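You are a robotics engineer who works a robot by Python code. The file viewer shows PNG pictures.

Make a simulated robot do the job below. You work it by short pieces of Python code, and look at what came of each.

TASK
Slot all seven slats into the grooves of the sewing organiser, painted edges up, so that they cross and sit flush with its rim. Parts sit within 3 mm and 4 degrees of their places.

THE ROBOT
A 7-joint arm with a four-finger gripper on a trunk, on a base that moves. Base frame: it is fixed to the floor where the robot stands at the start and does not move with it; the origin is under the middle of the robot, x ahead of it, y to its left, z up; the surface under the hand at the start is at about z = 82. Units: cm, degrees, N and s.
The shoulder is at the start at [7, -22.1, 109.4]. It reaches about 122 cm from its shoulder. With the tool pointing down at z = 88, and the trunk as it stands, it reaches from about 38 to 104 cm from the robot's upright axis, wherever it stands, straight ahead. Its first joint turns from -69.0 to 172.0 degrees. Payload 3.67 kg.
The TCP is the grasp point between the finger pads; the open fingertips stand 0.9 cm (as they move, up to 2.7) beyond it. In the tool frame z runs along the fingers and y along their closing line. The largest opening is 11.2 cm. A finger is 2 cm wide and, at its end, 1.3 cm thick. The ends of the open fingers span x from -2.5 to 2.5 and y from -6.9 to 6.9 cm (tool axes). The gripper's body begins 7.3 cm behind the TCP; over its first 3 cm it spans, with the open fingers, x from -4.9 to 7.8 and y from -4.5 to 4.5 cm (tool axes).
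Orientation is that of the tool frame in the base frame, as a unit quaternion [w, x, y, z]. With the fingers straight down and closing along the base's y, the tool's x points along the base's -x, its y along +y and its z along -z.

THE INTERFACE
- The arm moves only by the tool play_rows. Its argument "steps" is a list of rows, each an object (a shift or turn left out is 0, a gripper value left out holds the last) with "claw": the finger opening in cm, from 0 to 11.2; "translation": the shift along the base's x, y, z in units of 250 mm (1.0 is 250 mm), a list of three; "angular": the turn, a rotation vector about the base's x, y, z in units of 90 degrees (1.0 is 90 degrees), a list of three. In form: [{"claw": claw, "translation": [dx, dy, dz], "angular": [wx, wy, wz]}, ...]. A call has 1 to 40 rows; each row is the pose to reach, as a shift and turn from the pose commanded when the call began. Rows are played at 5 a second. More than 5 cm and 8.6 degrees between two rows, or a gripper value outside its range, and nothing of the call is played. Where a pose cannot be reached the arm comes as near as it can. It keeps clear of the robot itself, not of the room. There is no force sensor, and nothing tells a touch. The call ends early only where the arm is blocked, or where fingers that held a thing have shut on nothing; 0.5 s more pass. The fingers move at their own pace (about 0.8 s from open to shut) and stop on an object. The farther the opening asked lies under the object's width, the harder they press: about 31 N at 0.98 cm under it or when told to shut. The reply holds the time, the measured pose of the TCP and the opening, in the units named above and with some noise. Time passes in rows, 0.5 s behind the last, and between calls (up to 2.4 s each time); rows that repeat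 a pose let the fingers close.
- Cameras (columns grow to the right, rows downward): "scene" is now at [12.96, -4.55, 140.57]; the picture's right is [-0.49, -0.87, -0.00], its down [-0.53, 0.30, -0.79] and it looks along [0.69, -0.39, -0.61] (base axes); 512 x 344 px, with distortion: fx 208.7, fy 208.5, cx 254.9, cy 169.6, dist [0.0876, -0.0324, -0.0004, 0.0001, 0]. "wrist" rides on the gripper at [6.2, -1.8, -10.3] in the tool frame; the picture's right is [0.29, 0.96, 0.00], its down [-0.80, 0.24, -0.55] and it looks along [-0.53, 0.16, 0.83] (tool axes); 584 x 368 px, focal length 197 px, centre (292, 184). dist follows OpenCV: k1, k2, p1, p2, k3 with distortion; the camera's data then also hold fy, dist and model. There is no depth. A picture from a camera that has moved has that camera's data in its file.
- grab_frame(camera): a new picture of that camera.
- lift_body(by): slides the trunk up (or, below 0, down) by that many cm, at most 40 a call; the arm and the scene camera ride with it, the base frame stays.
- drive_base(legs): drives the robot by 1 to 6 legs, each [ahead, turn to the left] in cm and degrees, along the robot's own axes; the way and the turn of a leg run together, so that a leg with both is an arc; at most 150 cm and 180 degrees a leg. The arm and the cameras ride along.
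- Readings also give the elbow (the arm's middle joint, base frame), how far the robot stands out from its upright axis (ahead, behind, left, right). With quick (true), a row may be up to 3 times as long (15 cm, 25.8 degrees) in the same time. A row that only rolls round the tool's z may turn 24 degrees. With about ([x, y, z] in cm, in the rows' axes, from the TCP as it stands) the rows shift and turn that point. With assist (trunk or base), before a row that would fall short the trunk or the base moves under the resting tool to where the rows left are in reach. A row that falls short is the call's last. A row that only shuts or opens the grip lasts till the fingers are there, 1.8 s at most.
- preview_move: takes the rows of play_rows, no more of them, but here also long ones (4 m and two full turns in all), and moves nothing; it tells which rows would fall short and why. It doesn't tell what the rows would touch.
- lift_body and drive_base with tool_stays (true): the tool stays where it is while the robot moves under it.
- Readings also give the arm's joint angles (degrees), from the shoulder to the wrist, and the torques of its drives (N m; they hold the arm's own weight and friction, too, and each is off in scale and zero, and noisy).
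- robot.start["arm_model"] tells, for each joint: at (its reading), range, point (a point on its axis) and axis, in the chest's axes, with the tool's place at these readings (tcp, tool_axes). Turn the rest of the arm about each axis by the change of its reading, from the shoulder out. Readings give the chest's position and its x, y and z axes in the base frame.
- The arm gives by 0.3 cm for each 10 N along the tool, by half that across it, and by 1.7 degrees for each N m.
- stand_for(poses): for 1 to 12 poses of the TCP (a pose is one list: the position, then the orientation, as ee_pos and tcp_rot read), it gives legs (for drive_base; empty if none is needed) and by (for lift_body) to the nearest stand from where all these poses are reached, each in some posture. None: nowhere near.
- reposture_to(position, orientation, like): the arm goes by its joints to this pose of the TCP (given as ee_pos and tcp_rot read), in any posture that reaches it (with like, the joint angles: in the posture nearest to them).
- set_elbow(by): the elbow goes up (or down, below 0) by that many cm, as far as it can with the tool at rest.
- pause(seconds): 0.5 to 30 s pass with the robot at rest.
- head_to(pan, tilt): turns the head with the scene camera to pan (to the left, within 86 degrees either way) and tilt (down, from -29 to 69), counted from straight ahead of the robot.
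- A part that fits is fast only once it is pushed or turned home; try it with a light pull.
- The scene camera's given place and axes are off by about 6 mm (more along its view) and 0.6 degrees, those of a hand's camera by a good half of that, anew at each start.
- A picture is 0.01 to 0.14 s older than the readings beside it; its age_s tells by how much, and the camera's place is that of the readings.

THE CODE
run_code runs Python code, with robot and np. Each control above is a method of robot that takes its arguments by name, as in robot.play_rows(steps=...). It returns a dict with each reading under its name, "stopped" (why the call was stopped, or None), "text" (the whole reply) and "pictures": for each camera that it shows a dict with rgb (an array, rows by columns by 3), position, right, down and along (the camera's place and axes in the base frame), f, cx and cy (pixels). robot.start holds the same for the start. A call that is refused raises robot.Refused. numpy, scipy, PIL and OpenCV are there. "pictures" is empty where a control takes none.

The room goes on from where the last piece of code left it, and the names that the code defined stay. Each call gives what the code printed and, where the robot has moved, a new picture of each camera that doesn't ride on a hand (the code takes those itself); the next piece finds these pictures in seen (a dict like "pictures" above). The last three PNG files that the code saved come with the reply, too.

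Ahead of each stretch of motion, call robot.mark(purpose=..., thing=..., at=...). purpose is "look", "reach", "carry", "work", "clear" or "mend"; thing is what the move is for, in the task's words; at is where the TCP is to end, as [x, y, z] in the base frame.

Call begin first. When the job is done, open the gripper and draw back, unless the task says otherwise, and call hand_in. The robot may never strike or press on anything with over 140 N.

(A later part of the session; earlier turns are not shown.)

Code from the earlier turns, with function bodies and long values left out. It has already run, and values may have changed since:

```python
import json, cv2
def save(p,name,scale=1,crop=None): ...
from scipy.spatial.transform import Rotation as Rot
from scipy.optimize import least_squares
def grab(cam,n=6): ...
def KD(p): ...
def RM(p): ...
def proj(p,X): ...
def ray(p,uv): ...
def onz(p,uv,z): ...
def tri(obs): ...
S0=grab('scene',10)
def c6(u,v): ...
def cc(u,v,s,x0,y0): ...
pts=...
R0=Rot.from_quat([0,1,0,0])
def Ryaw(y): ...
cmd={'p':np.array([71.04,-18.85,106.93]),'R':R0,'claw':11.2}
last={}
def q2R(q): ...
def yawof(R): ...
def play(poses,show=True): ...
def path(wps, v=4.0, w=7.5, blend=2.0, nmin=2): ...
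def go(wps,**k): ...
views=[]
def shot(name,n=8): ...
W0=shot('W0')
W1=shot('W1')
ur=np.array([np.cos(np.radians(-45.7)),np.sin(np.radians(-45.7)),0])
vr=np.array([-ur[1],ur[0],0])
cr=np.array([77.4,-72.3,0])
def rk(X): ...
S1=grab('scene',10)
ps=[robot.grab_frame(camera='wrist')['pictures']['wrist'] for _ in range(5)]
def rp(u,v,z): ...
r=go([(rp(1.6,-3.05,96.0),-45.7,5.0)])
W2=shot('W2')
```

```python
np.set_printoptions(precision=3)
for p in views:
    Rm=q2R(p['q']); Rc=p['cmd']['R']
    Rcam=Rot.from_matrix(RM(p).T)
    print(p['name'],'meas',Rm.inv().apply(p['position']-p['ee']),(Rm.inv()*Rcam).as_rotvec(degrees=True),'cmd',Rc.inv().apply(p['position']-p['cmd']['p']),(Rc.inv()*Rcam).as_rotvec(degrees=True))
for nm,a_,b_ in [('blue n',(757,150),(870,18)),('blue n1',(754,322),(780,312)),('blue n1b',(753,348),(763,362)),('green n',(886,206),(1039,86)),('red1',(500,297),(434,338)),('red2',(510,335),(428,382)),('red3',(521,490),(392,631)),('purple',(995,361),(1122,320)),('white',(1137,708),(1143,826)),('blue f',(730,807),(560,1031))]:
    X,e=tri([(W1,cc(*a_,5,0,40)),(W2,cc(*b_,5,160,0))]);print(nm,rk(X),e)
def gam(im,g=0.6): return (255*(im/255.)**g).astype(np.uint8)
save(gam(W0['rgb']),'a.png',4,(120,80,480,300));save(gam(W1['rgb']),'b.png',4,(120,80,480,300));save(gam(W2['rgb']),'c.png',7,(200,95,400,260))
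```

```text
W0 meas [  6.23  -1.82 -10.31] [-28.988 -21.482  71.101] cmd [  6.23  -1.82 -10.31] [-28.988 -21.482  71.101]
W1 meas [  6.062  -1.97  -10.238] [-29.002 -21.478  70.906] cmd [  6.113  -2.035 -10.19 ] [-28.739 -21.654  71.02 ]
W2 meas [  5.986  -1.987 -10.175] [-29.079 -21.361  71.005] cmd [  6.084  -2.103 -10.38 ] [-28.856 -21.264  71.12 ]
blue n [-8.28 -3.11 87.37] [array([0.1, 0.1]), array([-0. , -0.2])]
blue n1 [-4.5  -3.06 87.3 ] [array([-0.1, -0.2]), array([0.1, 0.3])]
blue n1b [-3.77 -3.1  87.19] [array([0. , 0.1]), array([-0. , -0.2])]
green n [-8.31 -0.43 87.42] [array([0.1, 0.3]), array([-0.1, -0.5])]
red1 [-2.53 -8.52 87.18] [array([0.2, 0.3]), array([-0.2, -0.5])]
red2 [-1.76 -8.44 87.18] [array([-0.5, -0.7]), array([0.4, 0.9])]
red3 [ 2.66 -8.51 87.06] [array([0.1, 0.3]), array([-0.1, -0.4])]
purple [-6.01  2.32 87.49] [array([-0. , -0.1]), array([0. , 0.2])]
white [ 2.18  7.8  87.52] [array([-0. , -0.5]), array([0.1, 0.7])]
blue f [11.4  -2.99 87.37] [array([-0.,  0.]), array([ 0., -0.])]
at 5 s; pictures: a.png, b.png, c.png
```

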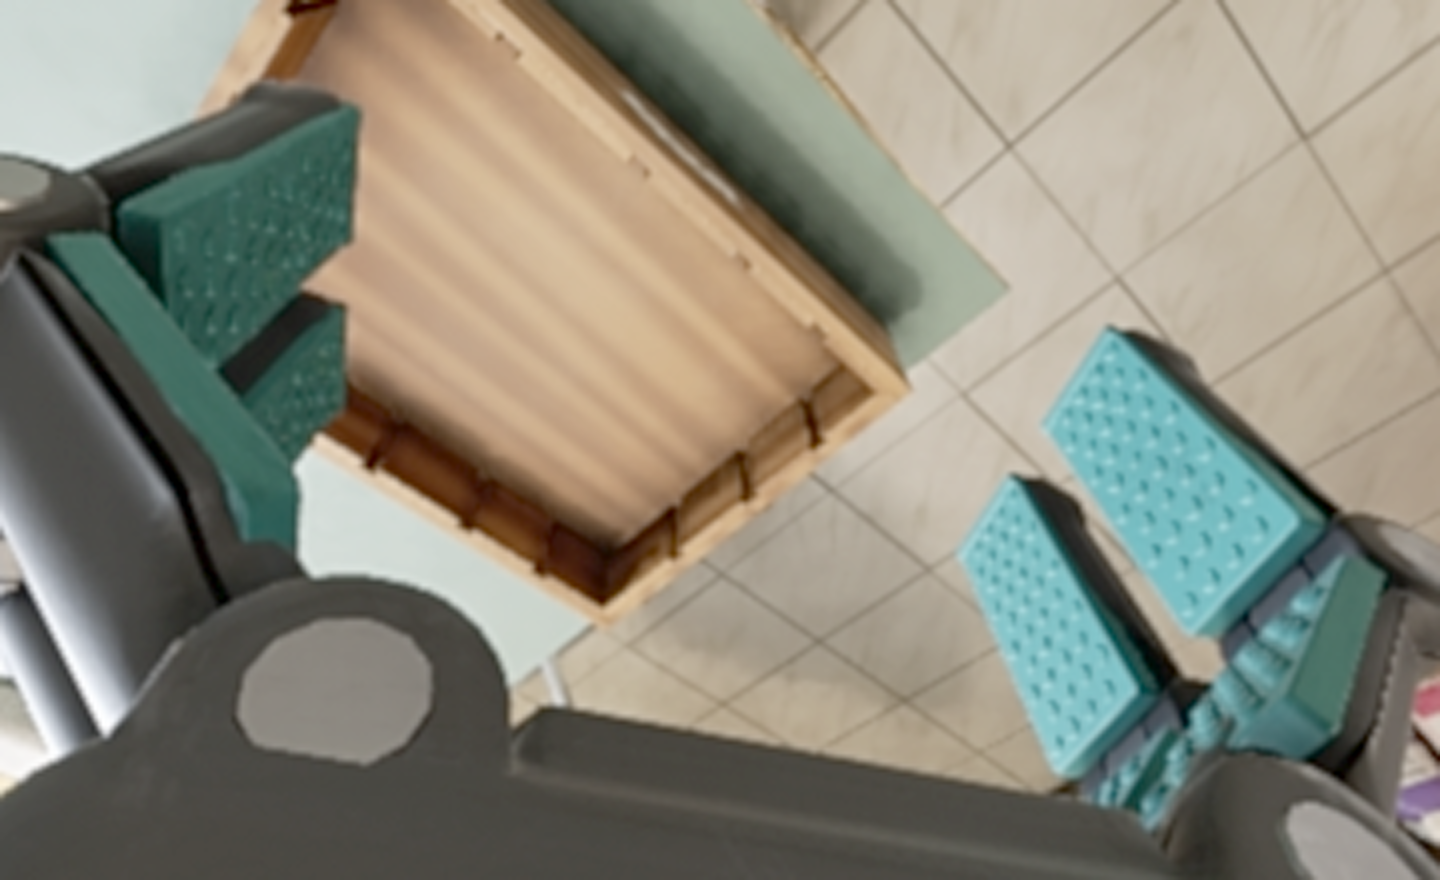

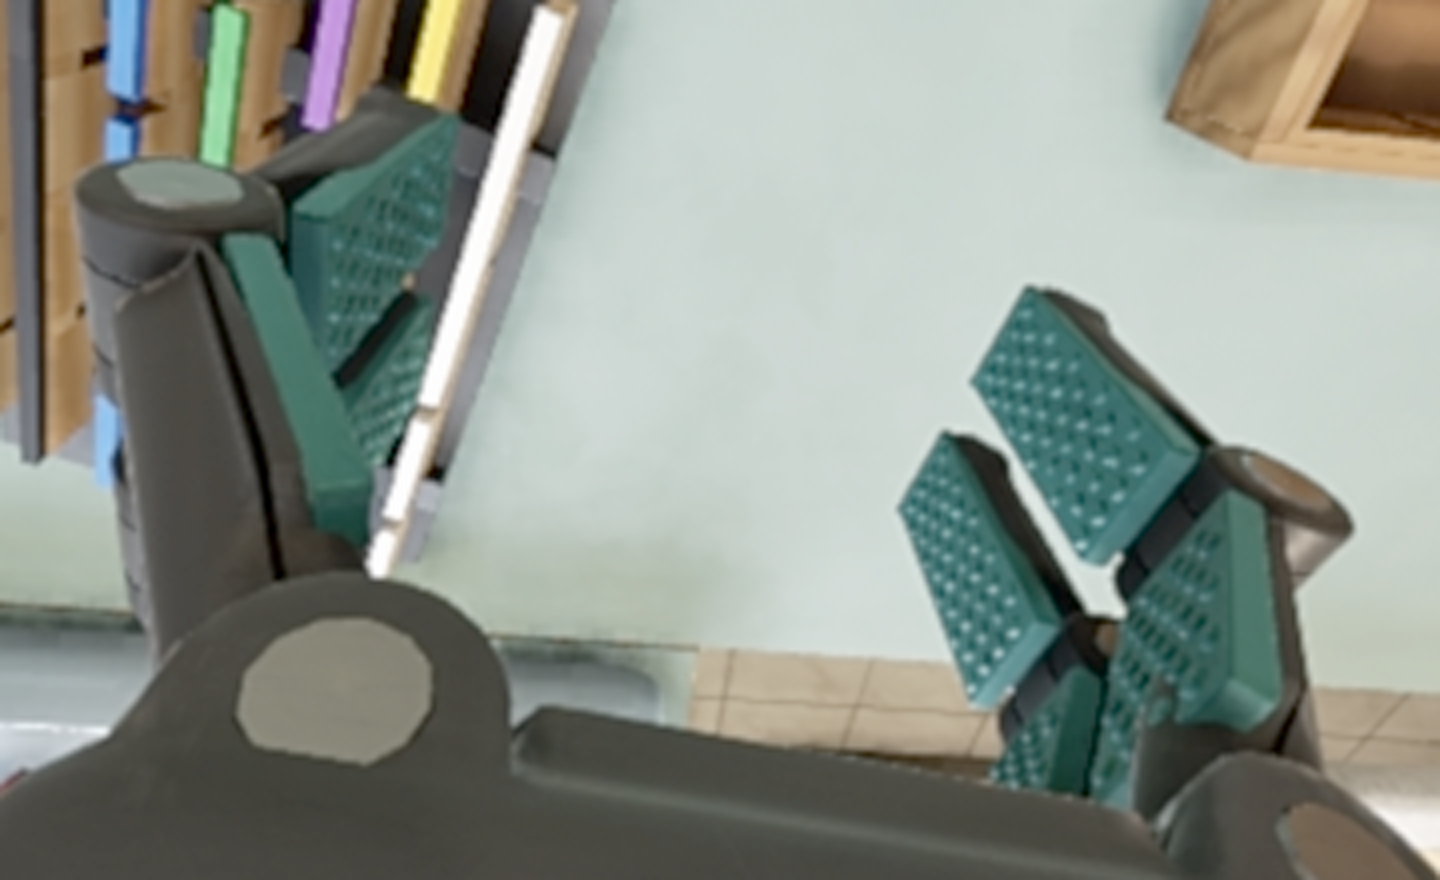

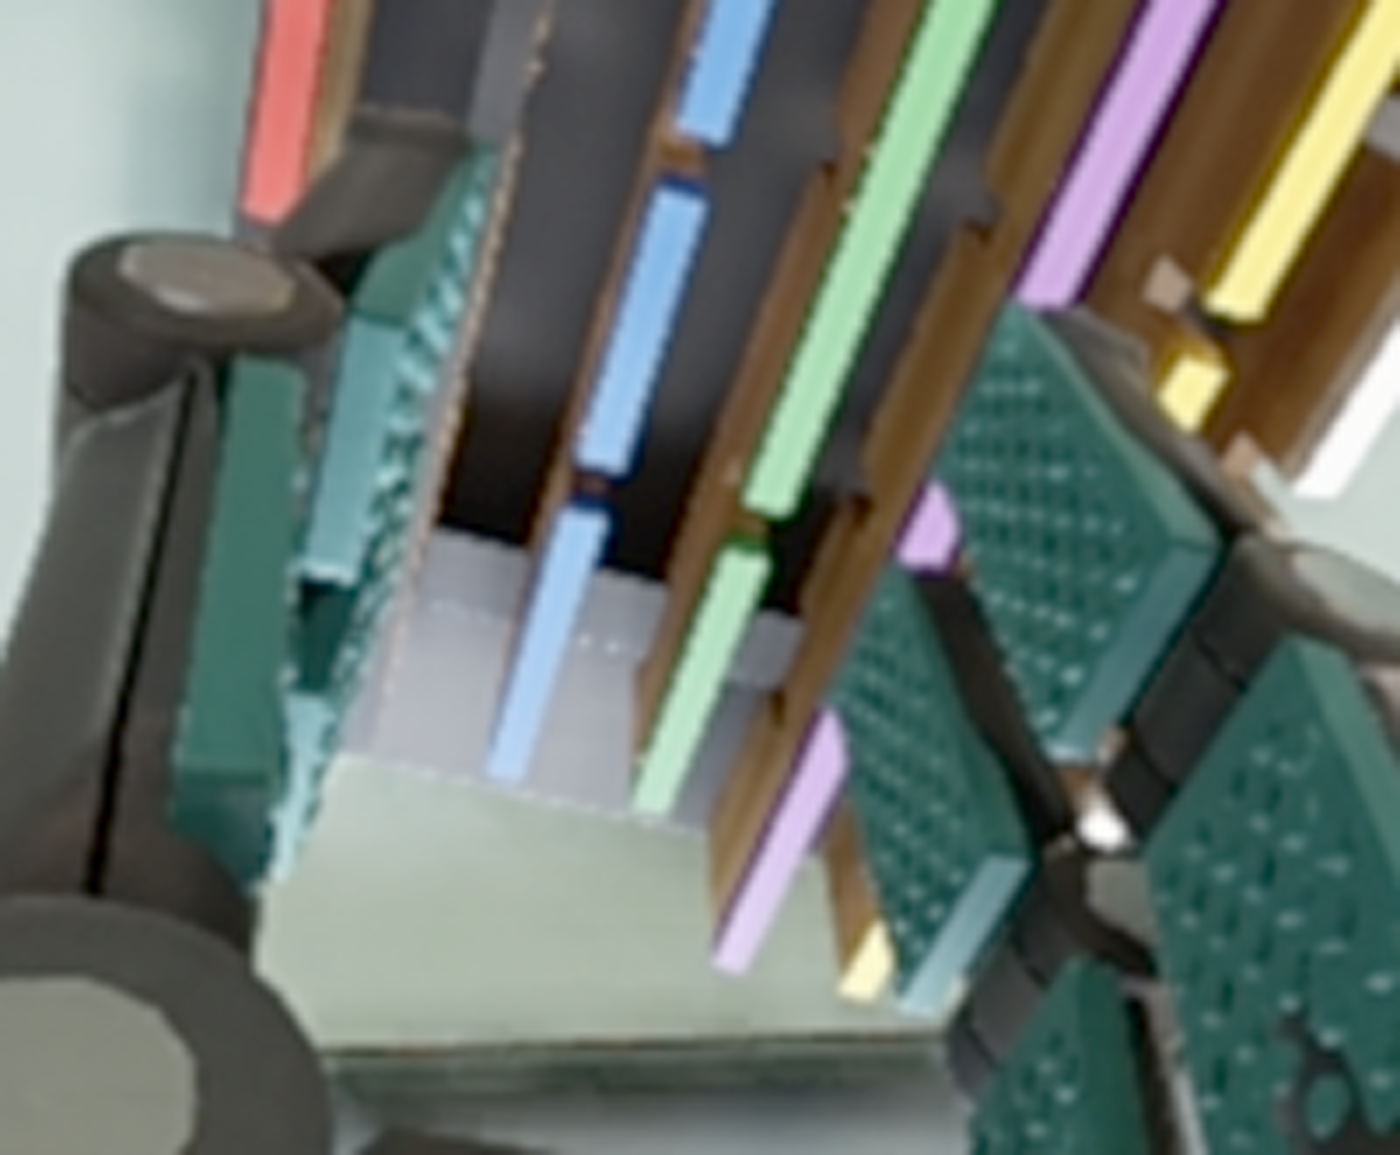

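```python
Rtc0=Rot.from_rotvec([-29.0,-21.45,71.05],degrees=True); ctc0=np.array([6.2,-1.8,-10.3])
F=196.8;C0=np.array([292.,184.])
def pj(Xt,Rtc,ctc,c0=C0):
    Xc=Rtc.inv().apply(np.atleast_2d(Xt)-ctc); return Xc[:,:2]/Xc[:,2:]*F+c0
fo=[]
for vi,w_,sc,x0,y0,L in [(0,11.19,4,120,80,[(-1,2,0,360,107),(-1,1,0,353,240),(-1,-1,0,345,308),(-1,-2,0,343,412),(1,2,0,1110,328),(1,1,0,1043,427),(1,-1,0,1012,476),(1,-2,0,958,553),(1,2,1,1303,515),(1,1,1,1187,632),(1,-1,1,1139,697),(1,-2,1,1060,775),(-1,2,1,160,215)]),
  (1,9.05,4,120,80,[(-1,2,0,456,115),(1,2,0,1029,287),(1,1,0,972,381),(1,-1,0,945,433),(1,-2,0,898,510),(1,2,1,1180,452),(1,1,1,1087,562),(1,-1,1,1040,625),(1,-2,1,972,705),(-1,2,1,328,220)]),
  (2,4.98,7,200,95,[(-1,2,0,497,150),(1,2,0,1012,303),(1,2,1,1175,545),(1,1,1,1055,752),(1,-1,1,990,858),(1,-2,1,900,1008),(-1,2,1,408,325),(-1,1,1,358,583)])]:
    for s_,xi,b_,u,v in L: fo.append((vi,w_,s_,xi,b_,cc(u,v,sc,x0,y0)))
def fres(x,c0=C0):
    Rtc=Rot.from_rotvec(x[:3],degrees=True)*Rtc0; ctc=ctc0+x[3:6]; zt=x[6:9];L,xo,xi_,dw,dw2=x[9:14]
    r=[]
    for vi,w_,s_,xi,b_,uv in fo:
        X=[np.sign(xi)*(xo if abs(xi)==2 else xi_),s_*(w_/2+dw+b_*dw2),zt[vi]-b_*L]
        r+=list((pj(X,Rtc,ctc,c0)[0]-uv)/0.5)
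    return np.r_[r,x[:3]/0.35,x[3:6]/0.35,(zt[0]-.9)/.1,(xo-2.5)/.1,(xi_-.5)/.1,dw/.1,dw2/.1]
for c0 in (C0,C0-.5):
    so=least_squares(fres,np.r_[np.zeros(6),.9,1.6,2.4,3.8,2.5,.5,0,0],args=(c0,))
    print(so.x,np.sqrt(np.diag(np.linalg.inv(so.jac.T@so.jac))),np.std(so.fun[:-11])*.5,sep='\n')
```

```text
[ 0.192  0.099  0.112 -0.326 -0.317  0.395  0.868  1.692  2.496  4.361  2.443  0.557 -0.01   0.147]
[0.124 0.155 0.086 0.033 0.031 0.112 0.096 0.098 0.101 0.037 0.014 0.009 0.025 0.016]
0.501797964808169
[ 0.298  0.114  0.149 -0.319 -0.322  0.419  0.866  1.686  2.484  4.341  2.442  0.557 -0.016  0.151]
[0.124 0.155 0.086 0.033 0.031 0.112 0.096 0.098 0.101 0.037 0.014 0.009 0.025 0.015]
0.5076929464726198
at 5 s; pictures: none, as the robot has not moved
```

```python
cal=np.array([0.25,0.1,0.13,-0.32,-0.32,0.4])
def toolpose(p):
    U,_,Vt=np.linalg.svd(RM(p).T); Rt=Rot.from_matrix(U@Vt)*Rtc0.inv(); return p['position']-Rt.apply(ctc0),Rt
def fix(p,c=None):
    c=cal if c is None else c
    t,Rt=toolpose(p); Rc=(Rt*Rot.from_rotvec(c[:3],degrees=True)*Rtc0).as_matrix()
    q=dict(p); q.update(position=t+Rt.apply(ctc0+c[3:6]),right=Rc[:,0],down=Rc[:,1],along=Rc[:,2],cx=291.5,cy=183.5); return q
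for p in views:
    t,Rt=toolpose(p); print(p['name'],t-p['cmd']['p'],t-p['ee'],(Rt*p['cmd']['R'].inv()).as_rotvec(degrees=True))
for nm,a_,b_ in [('blue n',(757,150),(870,18)),('blue n1',(754,322),(780,312)),('blue n1b',(753,348),(763,362)),('green n',(886,206),(1039,86)),('red1',(500,297),(434,338)),('purple',(995,361),(1122,320)),('white',(1137,708),(1143,826)),('blue f',(730,807),(560,1031))]:
    X,e=tri([(fix(W1),cc(*a_,5,0,40)),(fix(W2),cc(*b_,5,160,0))]);print(nm,rk(X),e)
def rect(p,O,e1,e2,r1,r2,s=50,g=0.8,grid=1.0):
    # columns along e1, rows along e2
    a=np.arange(r1[0],r1[1],1/s);b=np.arange(r2[0],r2[1],1/s);A,B=np.meshgrid(a,b)
    X=O+A[...,None]*e1+B[...,None]*e2
    Xc=(X-p['position'])@RM(p).T; n=Xc[...,:2]/np.maximum(Xc[...,2:],1e-3)
    if 'dist' in p:
        r2_=(n**2).sum(-1,keepdims=True); n=n*(1+p['dist'][0]*r2_+p['dist'][1]*r2_**2)
    uv=(n*p['f']+[p['cx'],p['cy']]).astype(np.float32)
    im=gam(cv2.remap(p['rgb'],uv[...,0],uv[...,1],cv2.INTER_CUBIC),g)
    if grid:
        for x in np.arange(np.ceil(r1[0]),r1[1],grid):
            c=int(round((x-r1[0])*s)); cv2.putText(im,'%g'%x,(c-8,14),0,.45,(255,0,255),1)
            for y in np.arange(np.ceil(r2[0]),r2[1],grid):
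                cv2.circle(im,(c,int(round((y-r2[0])*s))),1,(255,0,255),-1)
        for y in np.arange(np.ceil(r2[0]),r2[1],grid): cv2.putText(im,'%g'%y,(2,int(round((y-r2[0])*s))+4),0,.45,(255,0,255),1)
    return im
save(rect(fix(W2),rp(0,0,86.9),ur,-vr,(-13,17),(-10,10),45),'a.png')
save(rect(fix(W1),rp(0,0,86.9),ur,-vr,(-13,17),(-10,10),45),'b.png')
```

```text
W0 [-0.027 -0.028  0.011] [-0.027 -0.028  0.011] [-0.012 -0.009 -0.058]
W1 [-0.111 -0.288 -0.118] [ 0.009 -0.218 -0.058] [-0.244  0.18  -0.047]
W2 [-0.165 -0.268  0.056] [ 0.029 -0.263 -0.124] [ 0.164  0.156 -0.022]
blue n [-7.96 -3.47 87.03] [array([0. , 0.1]), array([-0. , -0.1])]
blue n1 [-4.17 -3.42 86.97] [array([-0.2, -0.3]), array([0.1, 0.5])]
blue n1b [-3.45 -3.45 86.85] [array([0., 0.]), array([-0., -0.])]
green n [-7.98 -0.79 87.06] [array([0.1, 0.2]), array([-0. , -0.3])]
red1 [-2.23 -8.86 86.9 ] [array([0.2, 0.3]), array([-0.2, -0.4])]
purple [-5.67  1.97 87.12] [array([-0.1, -0.2]), array([0. , 0.4])]
white [ 2.54  7.45 87.1 ] [array([-0. , -0.7]), array([0.1, 1. ])]
blue f [11.71 -3.35 87.03] [array([ 0. , -0.2]), array([0. , 0.2])]
at 5 s; pictures: a.png, b.png
```

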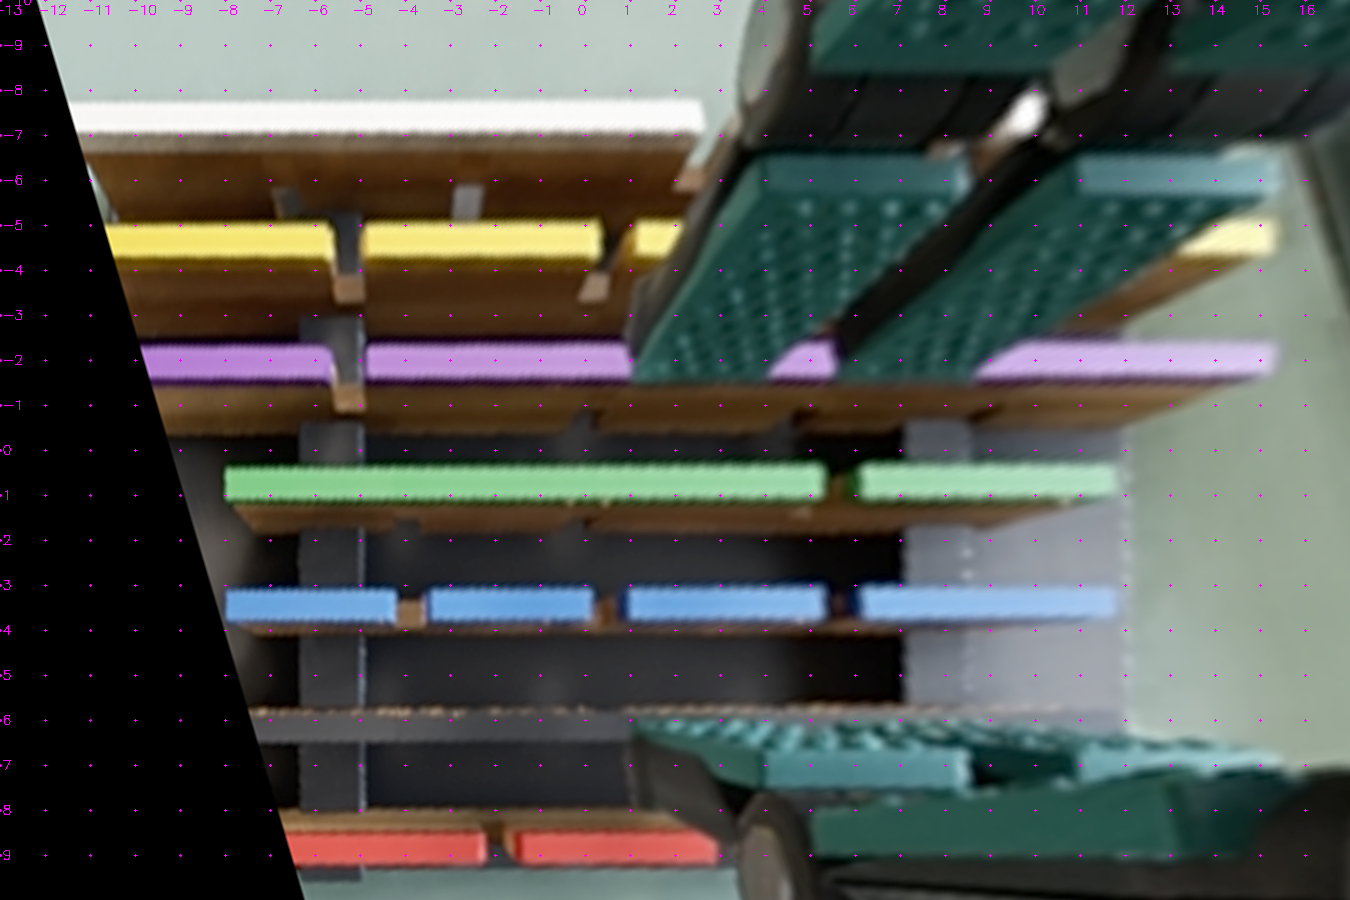

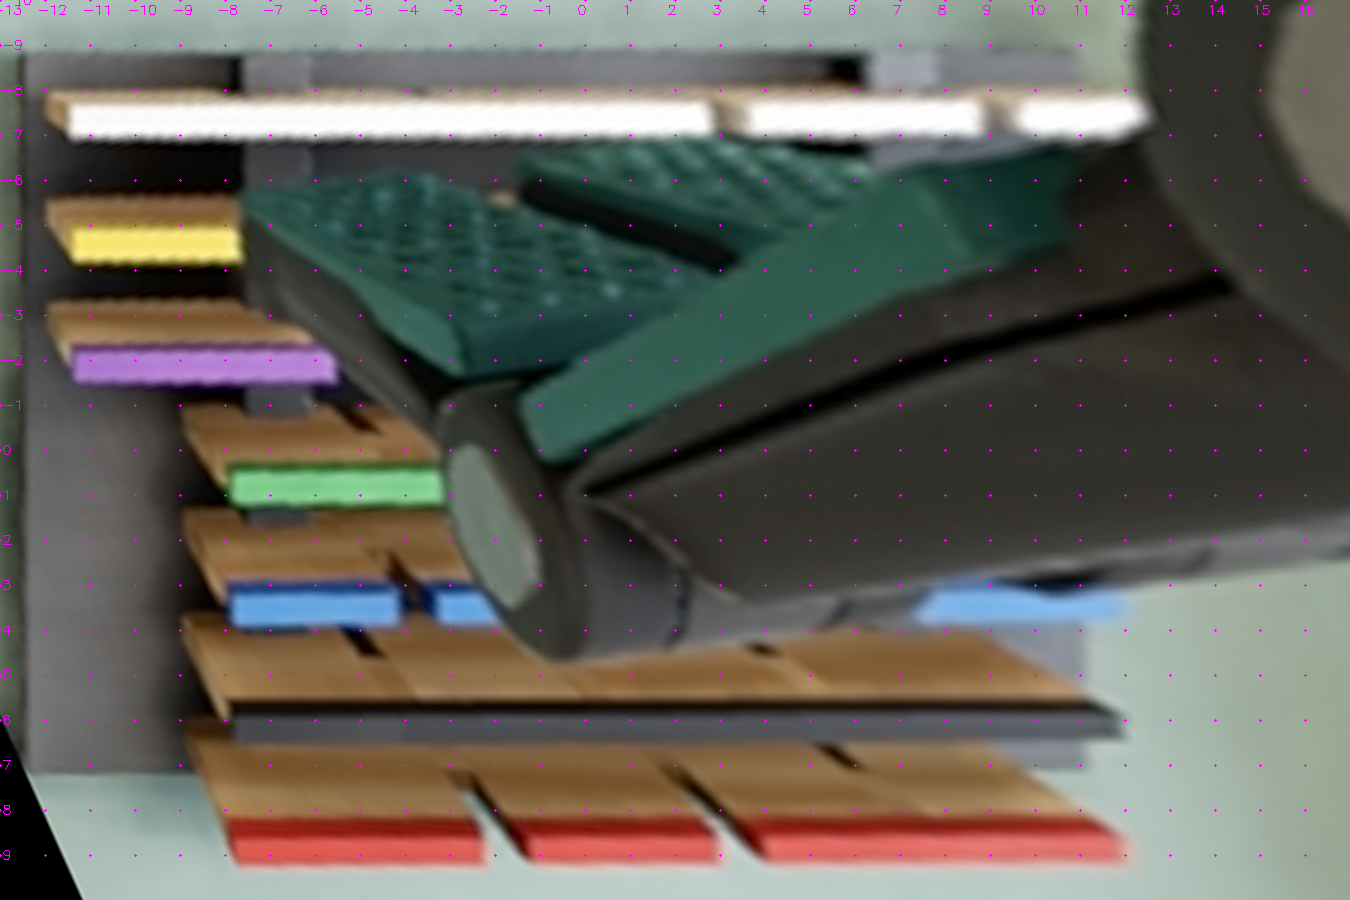

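```python
def toolcam(p,c=None):
    c=cal if c is None else c
    Rc=(Rot.from_rotvec(c[:3],degrees=True)*Rtc0).as_matrix(); q=dict(p); q.update(position=ctc0+c[3:6],right=Rc[:,0],down=Rc[:,1],along=Rc[:,2],cx=291.5,cy=183.5); return q
ex,ey,ez=np.eye(3)
a=rect(toolcam(W1),np.array([2.45,0,0]),ey,ez,(-8,8),(-5,4),70,.6);b=rect(toolcam(W2),np.array([2.45,0,0]),ey,ez,(-8,8),(-5,4),70,.6)
save(np.vstack([a,b]),'a.png')
save(rect(fix(W2),rp(0,1.7,0),ur,-ez,(-12,17),(-88.5,-81),45,.6),'b.png')
```

```text
at 5 s; pictures: a.png, b.png
```

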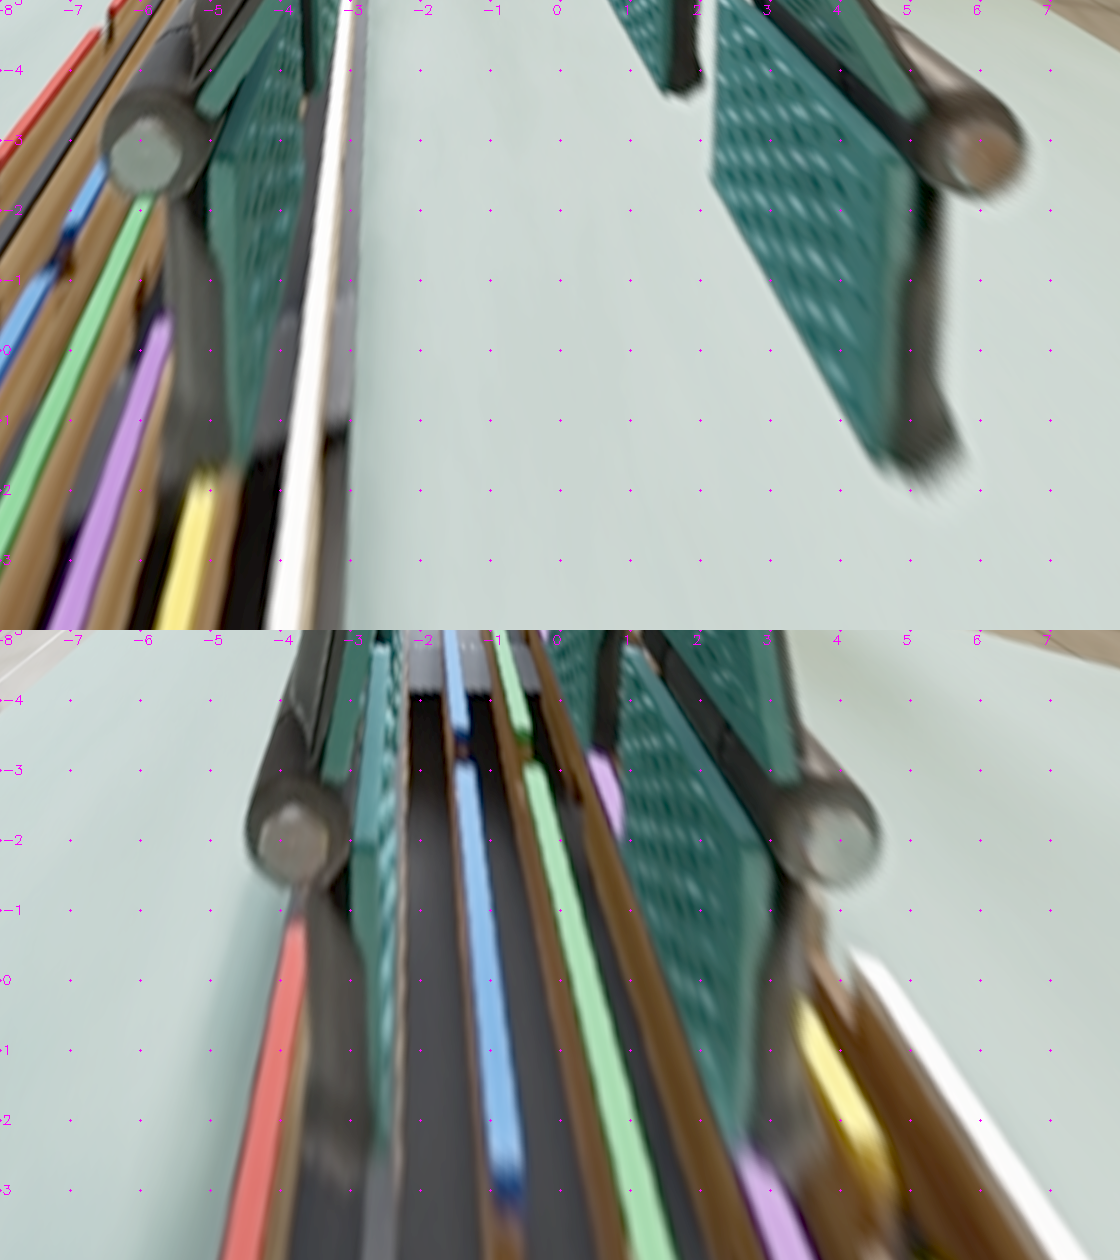

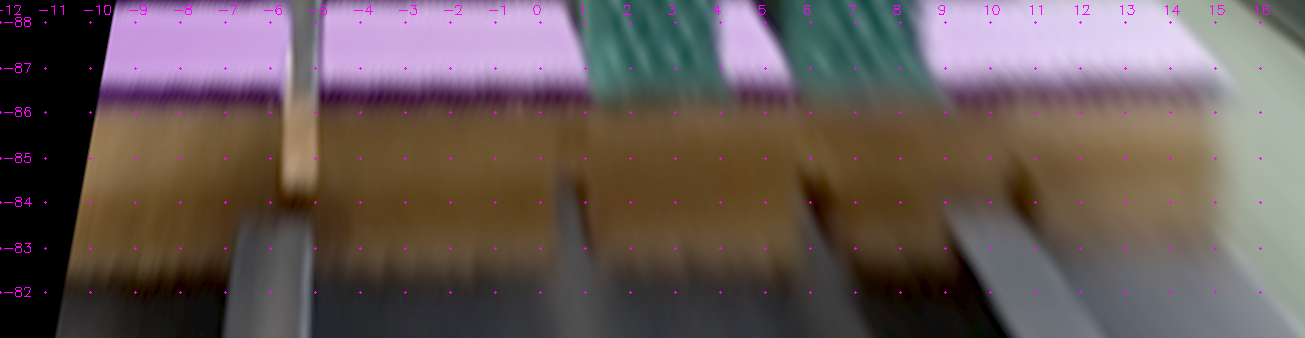

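```python
off=np.array([-0.165,-0.268,0.0])
def T(p): return np.array(p)-off
def rep(p):
    t,Rt=toolpose(p); print(p['name'],'tool',t,'t-cmd',t-p['cmd']['p'],'t-ee',t-p['ee'],'rot',(Rt*p['cmd']['R'].inv()).as_rotvec(degrees=True)); return t,Rt
r=go([(T(rp(0.56,-3.42,90.7)),-45.5,1.5)],v=2.0)
W3=shot('W3'); t,_=rep(W3); print(rk(t))
save(W3,'w.png',2); save(rect(fix(W3),rp(0,0,86.9),ur,-vr,(-13,17),(-10,10),45),'a.png')
save(rect(toolcam(W3),np.array([2.45,0,0]),ey,ez,(-6,6),(-5,5),80,.6),'b.png')
```

```text
t 6.8 stopped None ee [75.34, -74.86, 90.74] err [-0.168 -0.039  0.04 ] yaw -45.80 rerr [ 0.061 -0.15  -0.295] grip 1.51
W3 tool [ 75.136 -74.985  90.588] t-cmd [-0.372 -0.164 -0.112] t-ee [-0.204 -0.125 -0.152] rot [ 0.029 -0.101 -0.203]
[ 0.34 -3.5  90.59]
at 7 s; pictures: scene, w.png, a.png, b.png
```

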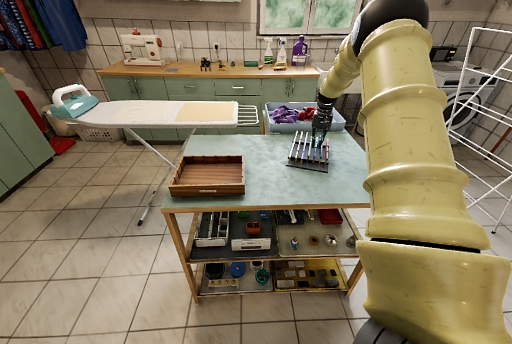

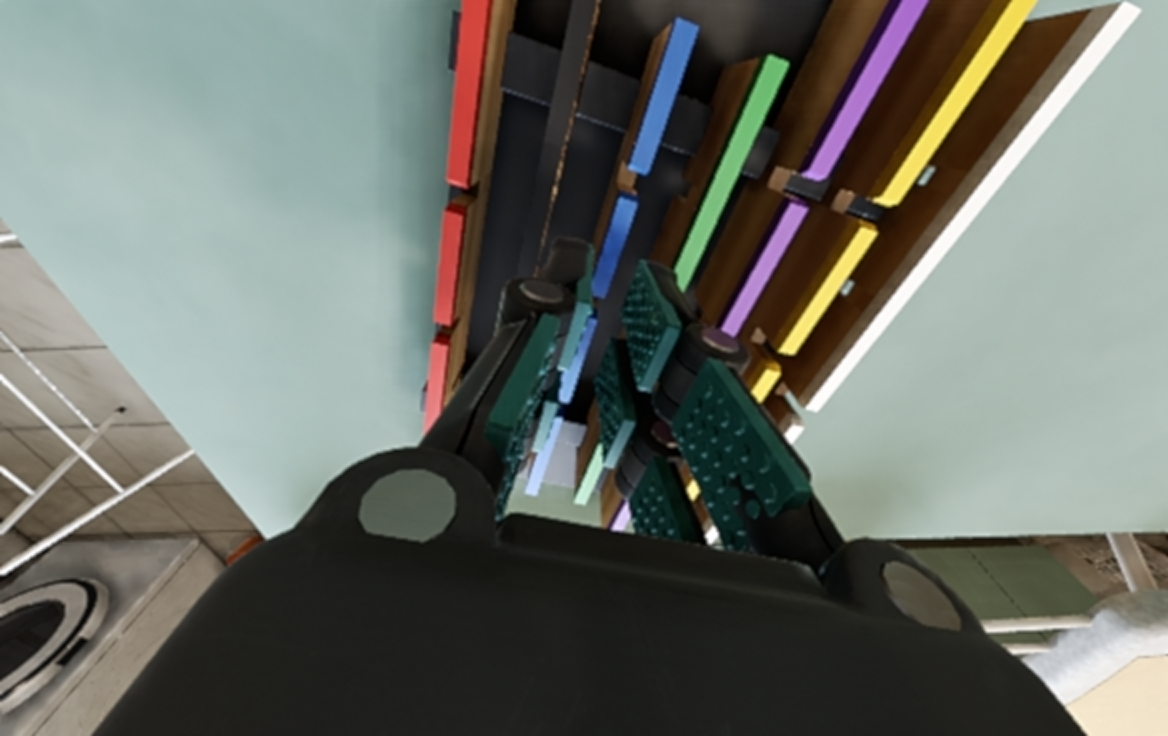

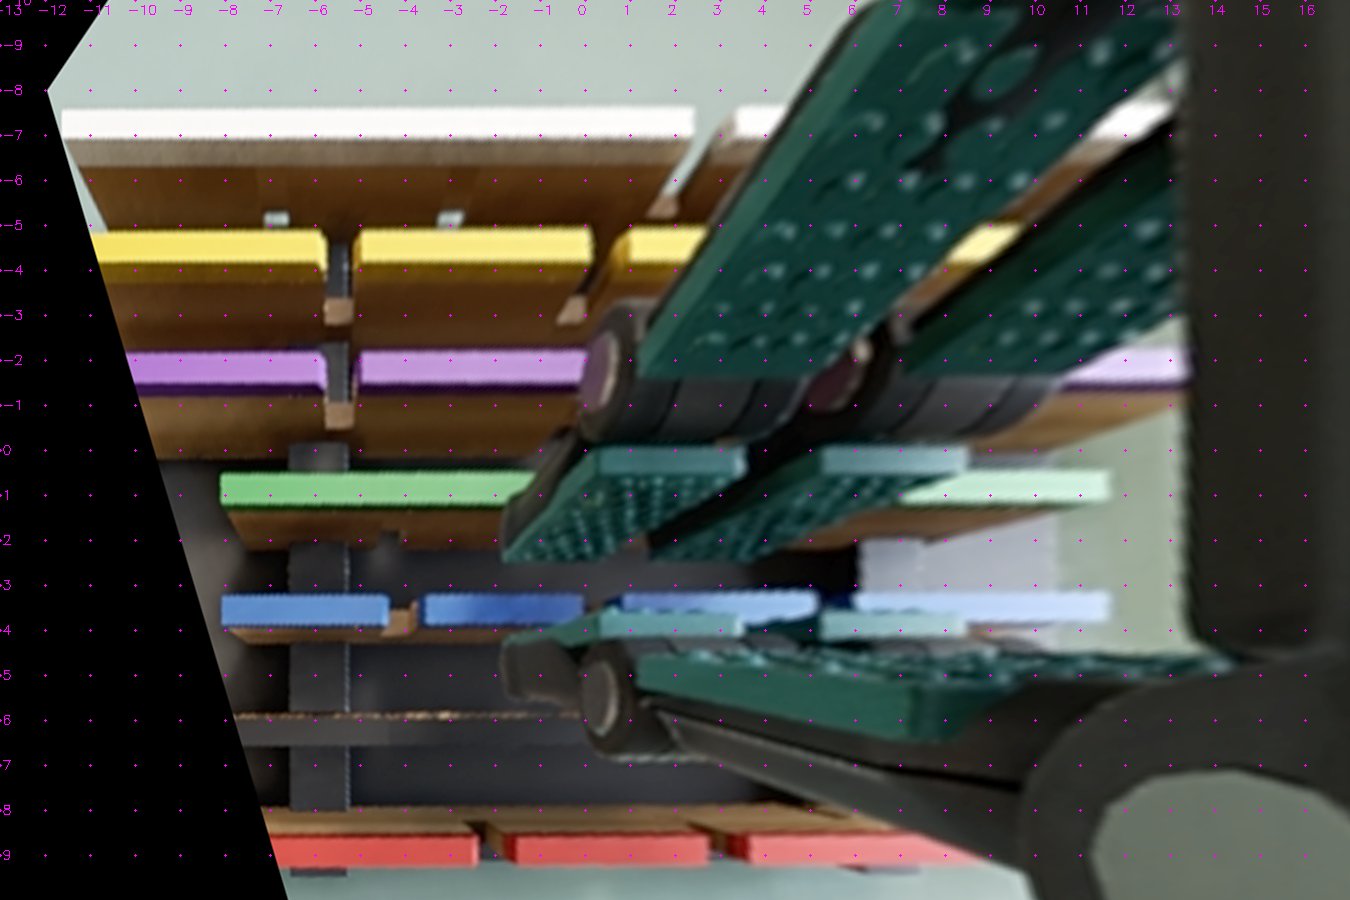

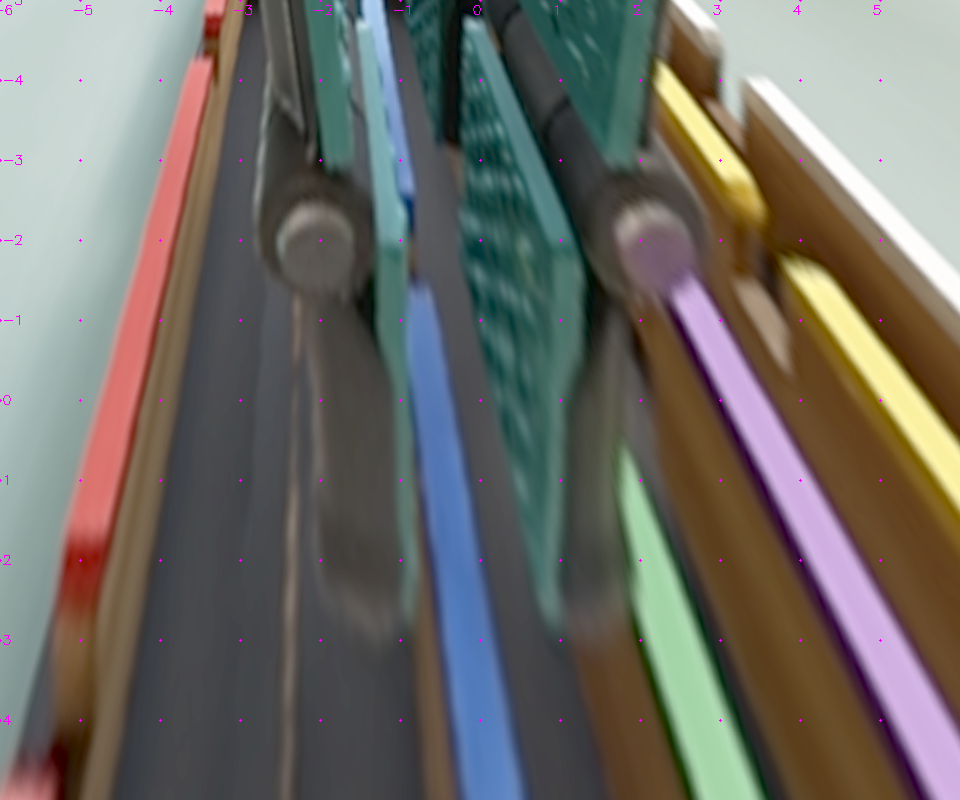

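```python
def line(p1,n,c=None,R=None,ease=True):
    p0=cmd['p'];R=cmd['R'] if R is None else R;c=cmd['claw'] if c is None else c
    u=np.arange(1,n+1)/n
    if ease: u=0.5*u+0.5*(1-np.cos(np.pi*u))/2
    return [(p0+(np.array(p1)-p0)*x,R,c) for x in u]
pg=T(rp(0.56,-3.43,87.5))
r=play(line(pg,4)+[(pg,cmd['R'],0.0)])
W4=shot('W4'); t,_=rep(W4); print(rk(t),r['joint torques'])
save(W4,'w.png',2); save(rect(fix(W4),rp(0,0,86.9),ur,-vr,(-13,17),(-10,10),45),'a.png')
save(rect(toolcam(W4),np.array([2.45,0,0]),ey,ez,(-6,6),(-5,5),80,.6),'b.png')
```

```text
t 8.5 stopped None ee [75.49, -74.79, 87.67] err [-0.011  0.038  0.17 ] yaw -45.28 rerr [ 0.211 -0.089  0.216] grip 0.63
W4 tool [ 75.355 -74.938  87.542] t-cmd [-0.147 -0.11   0.042] t-ee [-0.135 -0.148 -0.128] rot [ 0.065 -0.083  0.208]
[ 0.46 -3.31 87.54] [40.51, -24.33, -0.8, -15.24, -0.22, -0.22, 0.3]
at 9 s; pictures: scene, w.png, a.png, b.png
```

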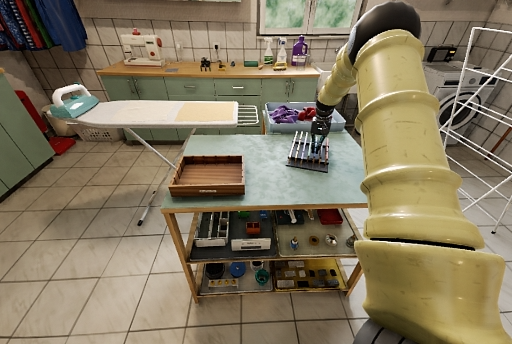

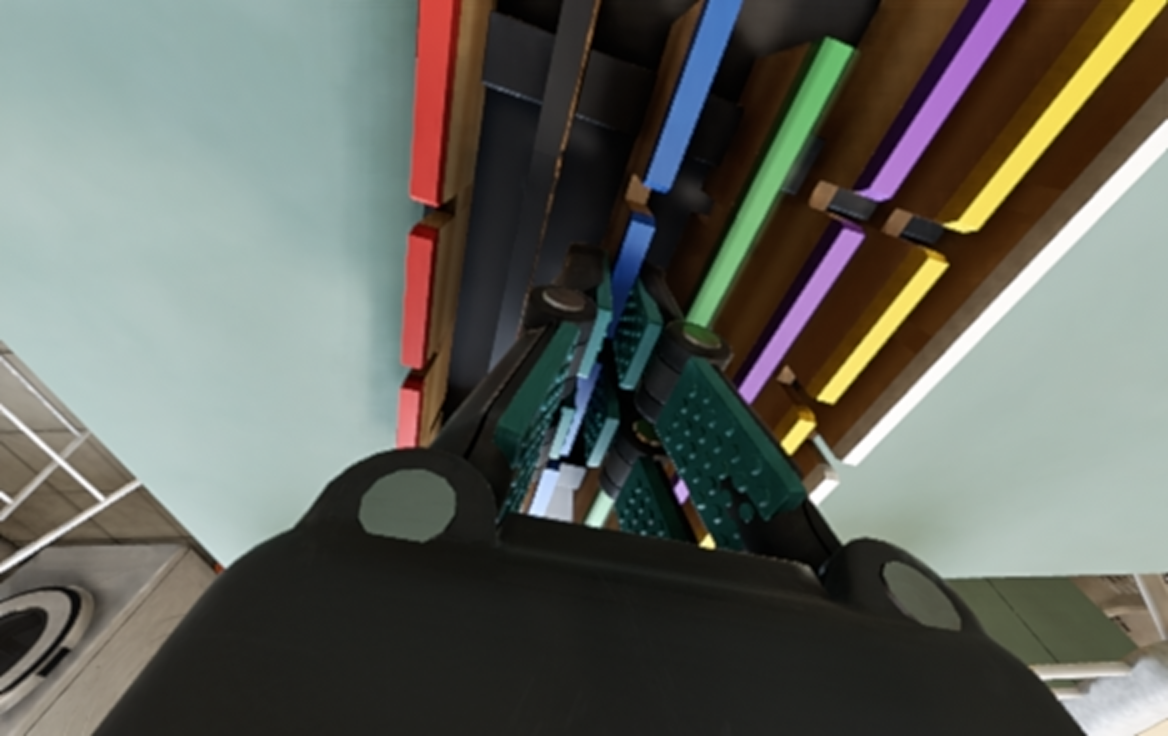

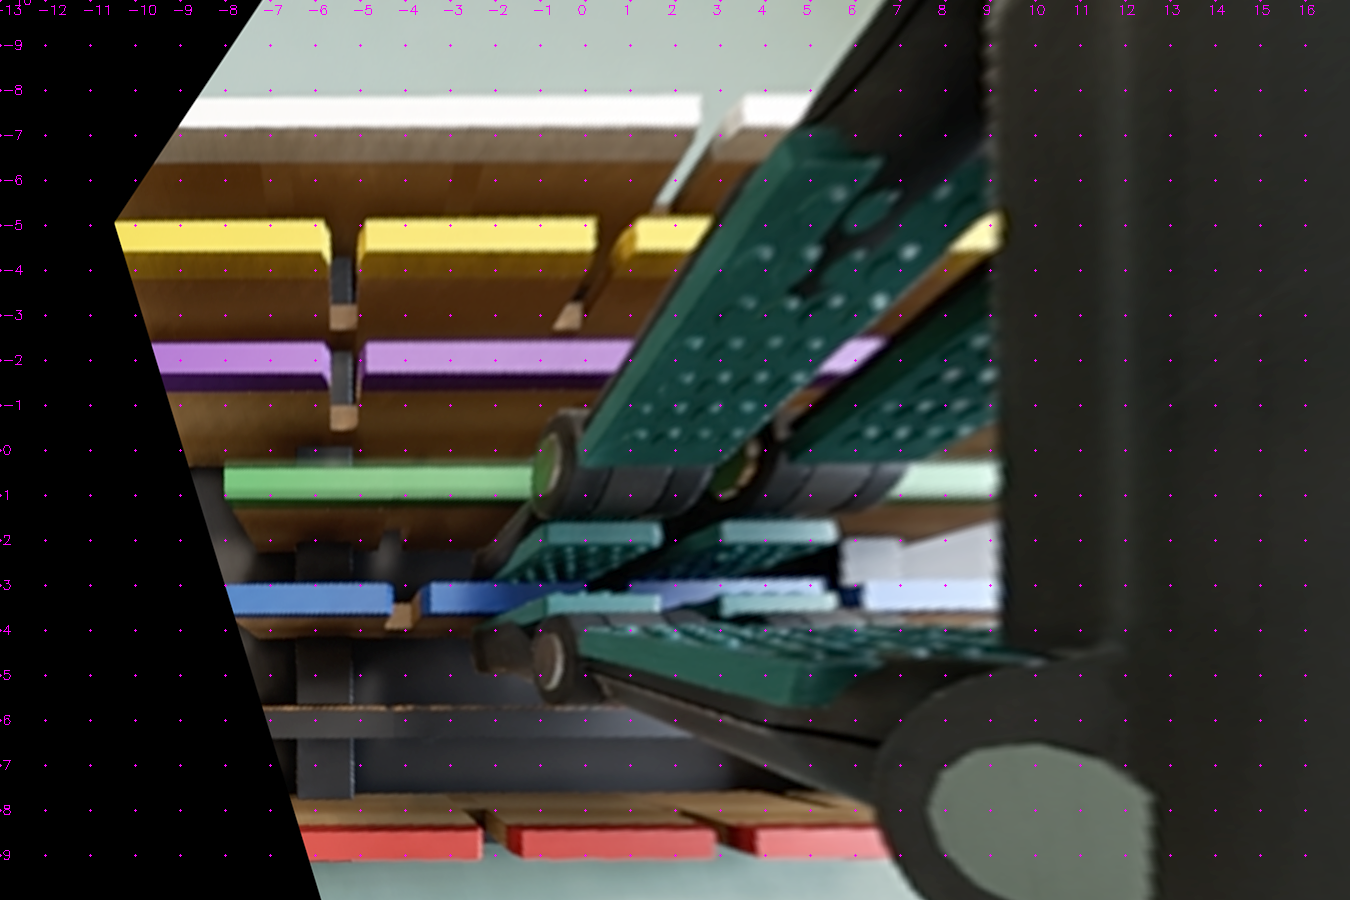

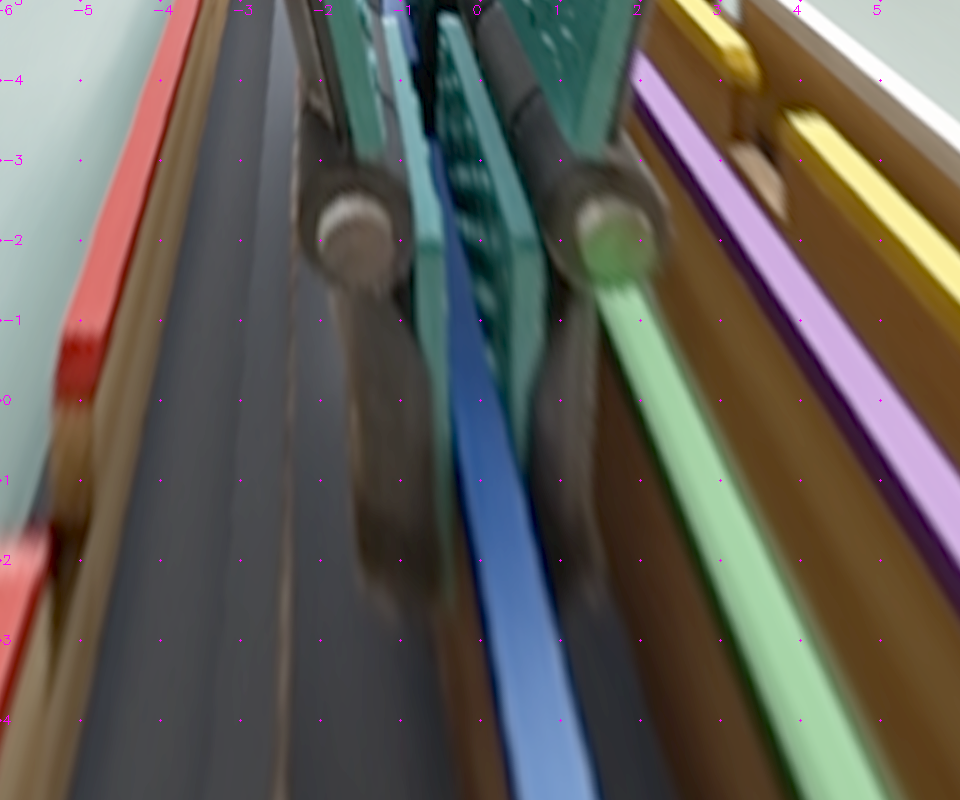

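```python
P={k:onz(fix(W0),cc(*v,5,150,30),87.0)[0] for k,v in pts.items()}
a=P['c_nl']-P['c_nr'];a/=np.linalg.norm(a);b=np.array([a[1],-a[0],0])
print(np.degrees(np.arctan2(a[1],a[0])))
for k,v in P.items(): print(k,v,round((v-P['c_nr'])@a,2),round((v-P['c_nr'])@b,2))
BO=P['c_nr']*[1,1,0];ba=a.copy();bb=b.copy();byaw=np.degrees(np.arctan2(b[1],b[0]))
def bp(a_,b_,z): return BO+a_*ba+b_*bb+np.array([0,0,z])
robot.mark(purpose='carry',thing='blue slat',at=[float(x) for x in bp(23.1,9.3,87.5)])
p0=cmd['p'].copy()
up=line(p0+[0,0,3.0],3,ease=False); up=[(p0+[0,0,z],cmd['R'],0.) for z in (0.5,1.6,3.4,5.6)]
def carry(p1,yaw1,zs=(0.5,1.6,3.4,5.6),c=0.,v=4.2,w=7.8,mid=None,c0=None):
    # straight lift, then one smooth curve to p1
    p0=cmd['p'].copy();y0=cmd['yaw'];c0=cmd['claw'] if c0 is None else c0
    rows=[(p0+[0,0,z],cmd['R'],c0) for z in zs]
    A=p0+[0,0,zs[-1]];D=np.array(p1,float);zt=max(A[2]+3.5,D[2]+2.5) if mid is None else mid
    B=np.r_[A[:2]+(D-A)[:2]*0.05,zt];C=np.r_[D[:2]-(D-A)[:2]*0.1,zt]
    u=np.linspace(0,1,400)[:,None];X=(1-u)**3*A+3*(1-u)**2*u*B+3*(1-u)*u**2*C+u**3*D
    s=np.r_[0,np.cumsum(np.linalg.norm(np.diff(X,axis=0),axis=1))];Ltot=s[-1]
    N=max(Ltot/v,abs(yaw1-y0)/w);n=int(np.ceil(N+1.8))
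    sp=np.minimum(1,np.minimum((np.arange(n)+1.5)/2.5,np.arange(n,0,-1)/3.5));f=np.cumsum(sp);f/=f[-1]
    for x in f: rows.append((np.array([np.interp(x*Ltot,s,X[:,k]) for k in range(3)]),Ryaw(y0+(yaw1-y0)*x),c))
    r=play(rows);cmd['yaw']=yaw1;return r
r=carry(T(bp(1.0,10.5,99.0)),-30,mid=99)
W5=shot('W5'); rep(W5); save(W5,'w.png',2)
```

```text
63.34207768095734
c_nr [ 67.272 -31.595  87.   ] 0.0 0.0
c_nl [79.985 -6.271 87.   ] 28.34 -0.0
c_fl [ 99.092 -15.726  87.   ] 28.46 21.32
i_nr [ 68.855 -31.04   87.   ] 1.21 1.17
i_nl [80.51  -7.737 87.   ] 27.26 1.13
i_fl [ 97.237 -16.385  87.   ] 27.04 19.96
n1 [ 71.115 -25.783  87.   ] 6.92 0.83
n2 [ 73.84  -20.281  87.   ] 13.06 0.79
n3 [ 76.296 -15.449  87.   ] 18.48 0.82
n4 [ 78.448 -11.313  87.   ] 23.14 0.89
l1 [83.826 -9.203 87.   ] 27.44 4.75
l2 [ 87.864 -11.153  87.   ] 27.51 9.23
l3 [ 92.662 -13.641  87.   ] 27.44 14.64
f4 [ 95.769 -20.036  87.   ] 23.12 20.28
f3 [ 93.714 -24.204  87.   ] 18.47 20.32
f2 [ 91.223 -29.058  87.   ] 13.01 20.27
r1 [ 71.984 -33.045  87.   ] 0.82 4.86
t 11.9 stopped stopped in row 13: the held thing left the tool; the commanded pose is now the measured one ee [76.67, -43.62, 98.96] err [-0.599 -8.476 -0.04 ] yaw -33.24 rerr [-0.111  0.03  -3.245] grip 0.0
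W5 tool [ 76.691 -43.877  98.911] t-cmd [-0.578 -8.732 -0.089] t-ee [ 0.021 -0.257 -0.049] rot [-0.215  0.138 -3.107]
at 12 s; pictures: scene, w.png
```

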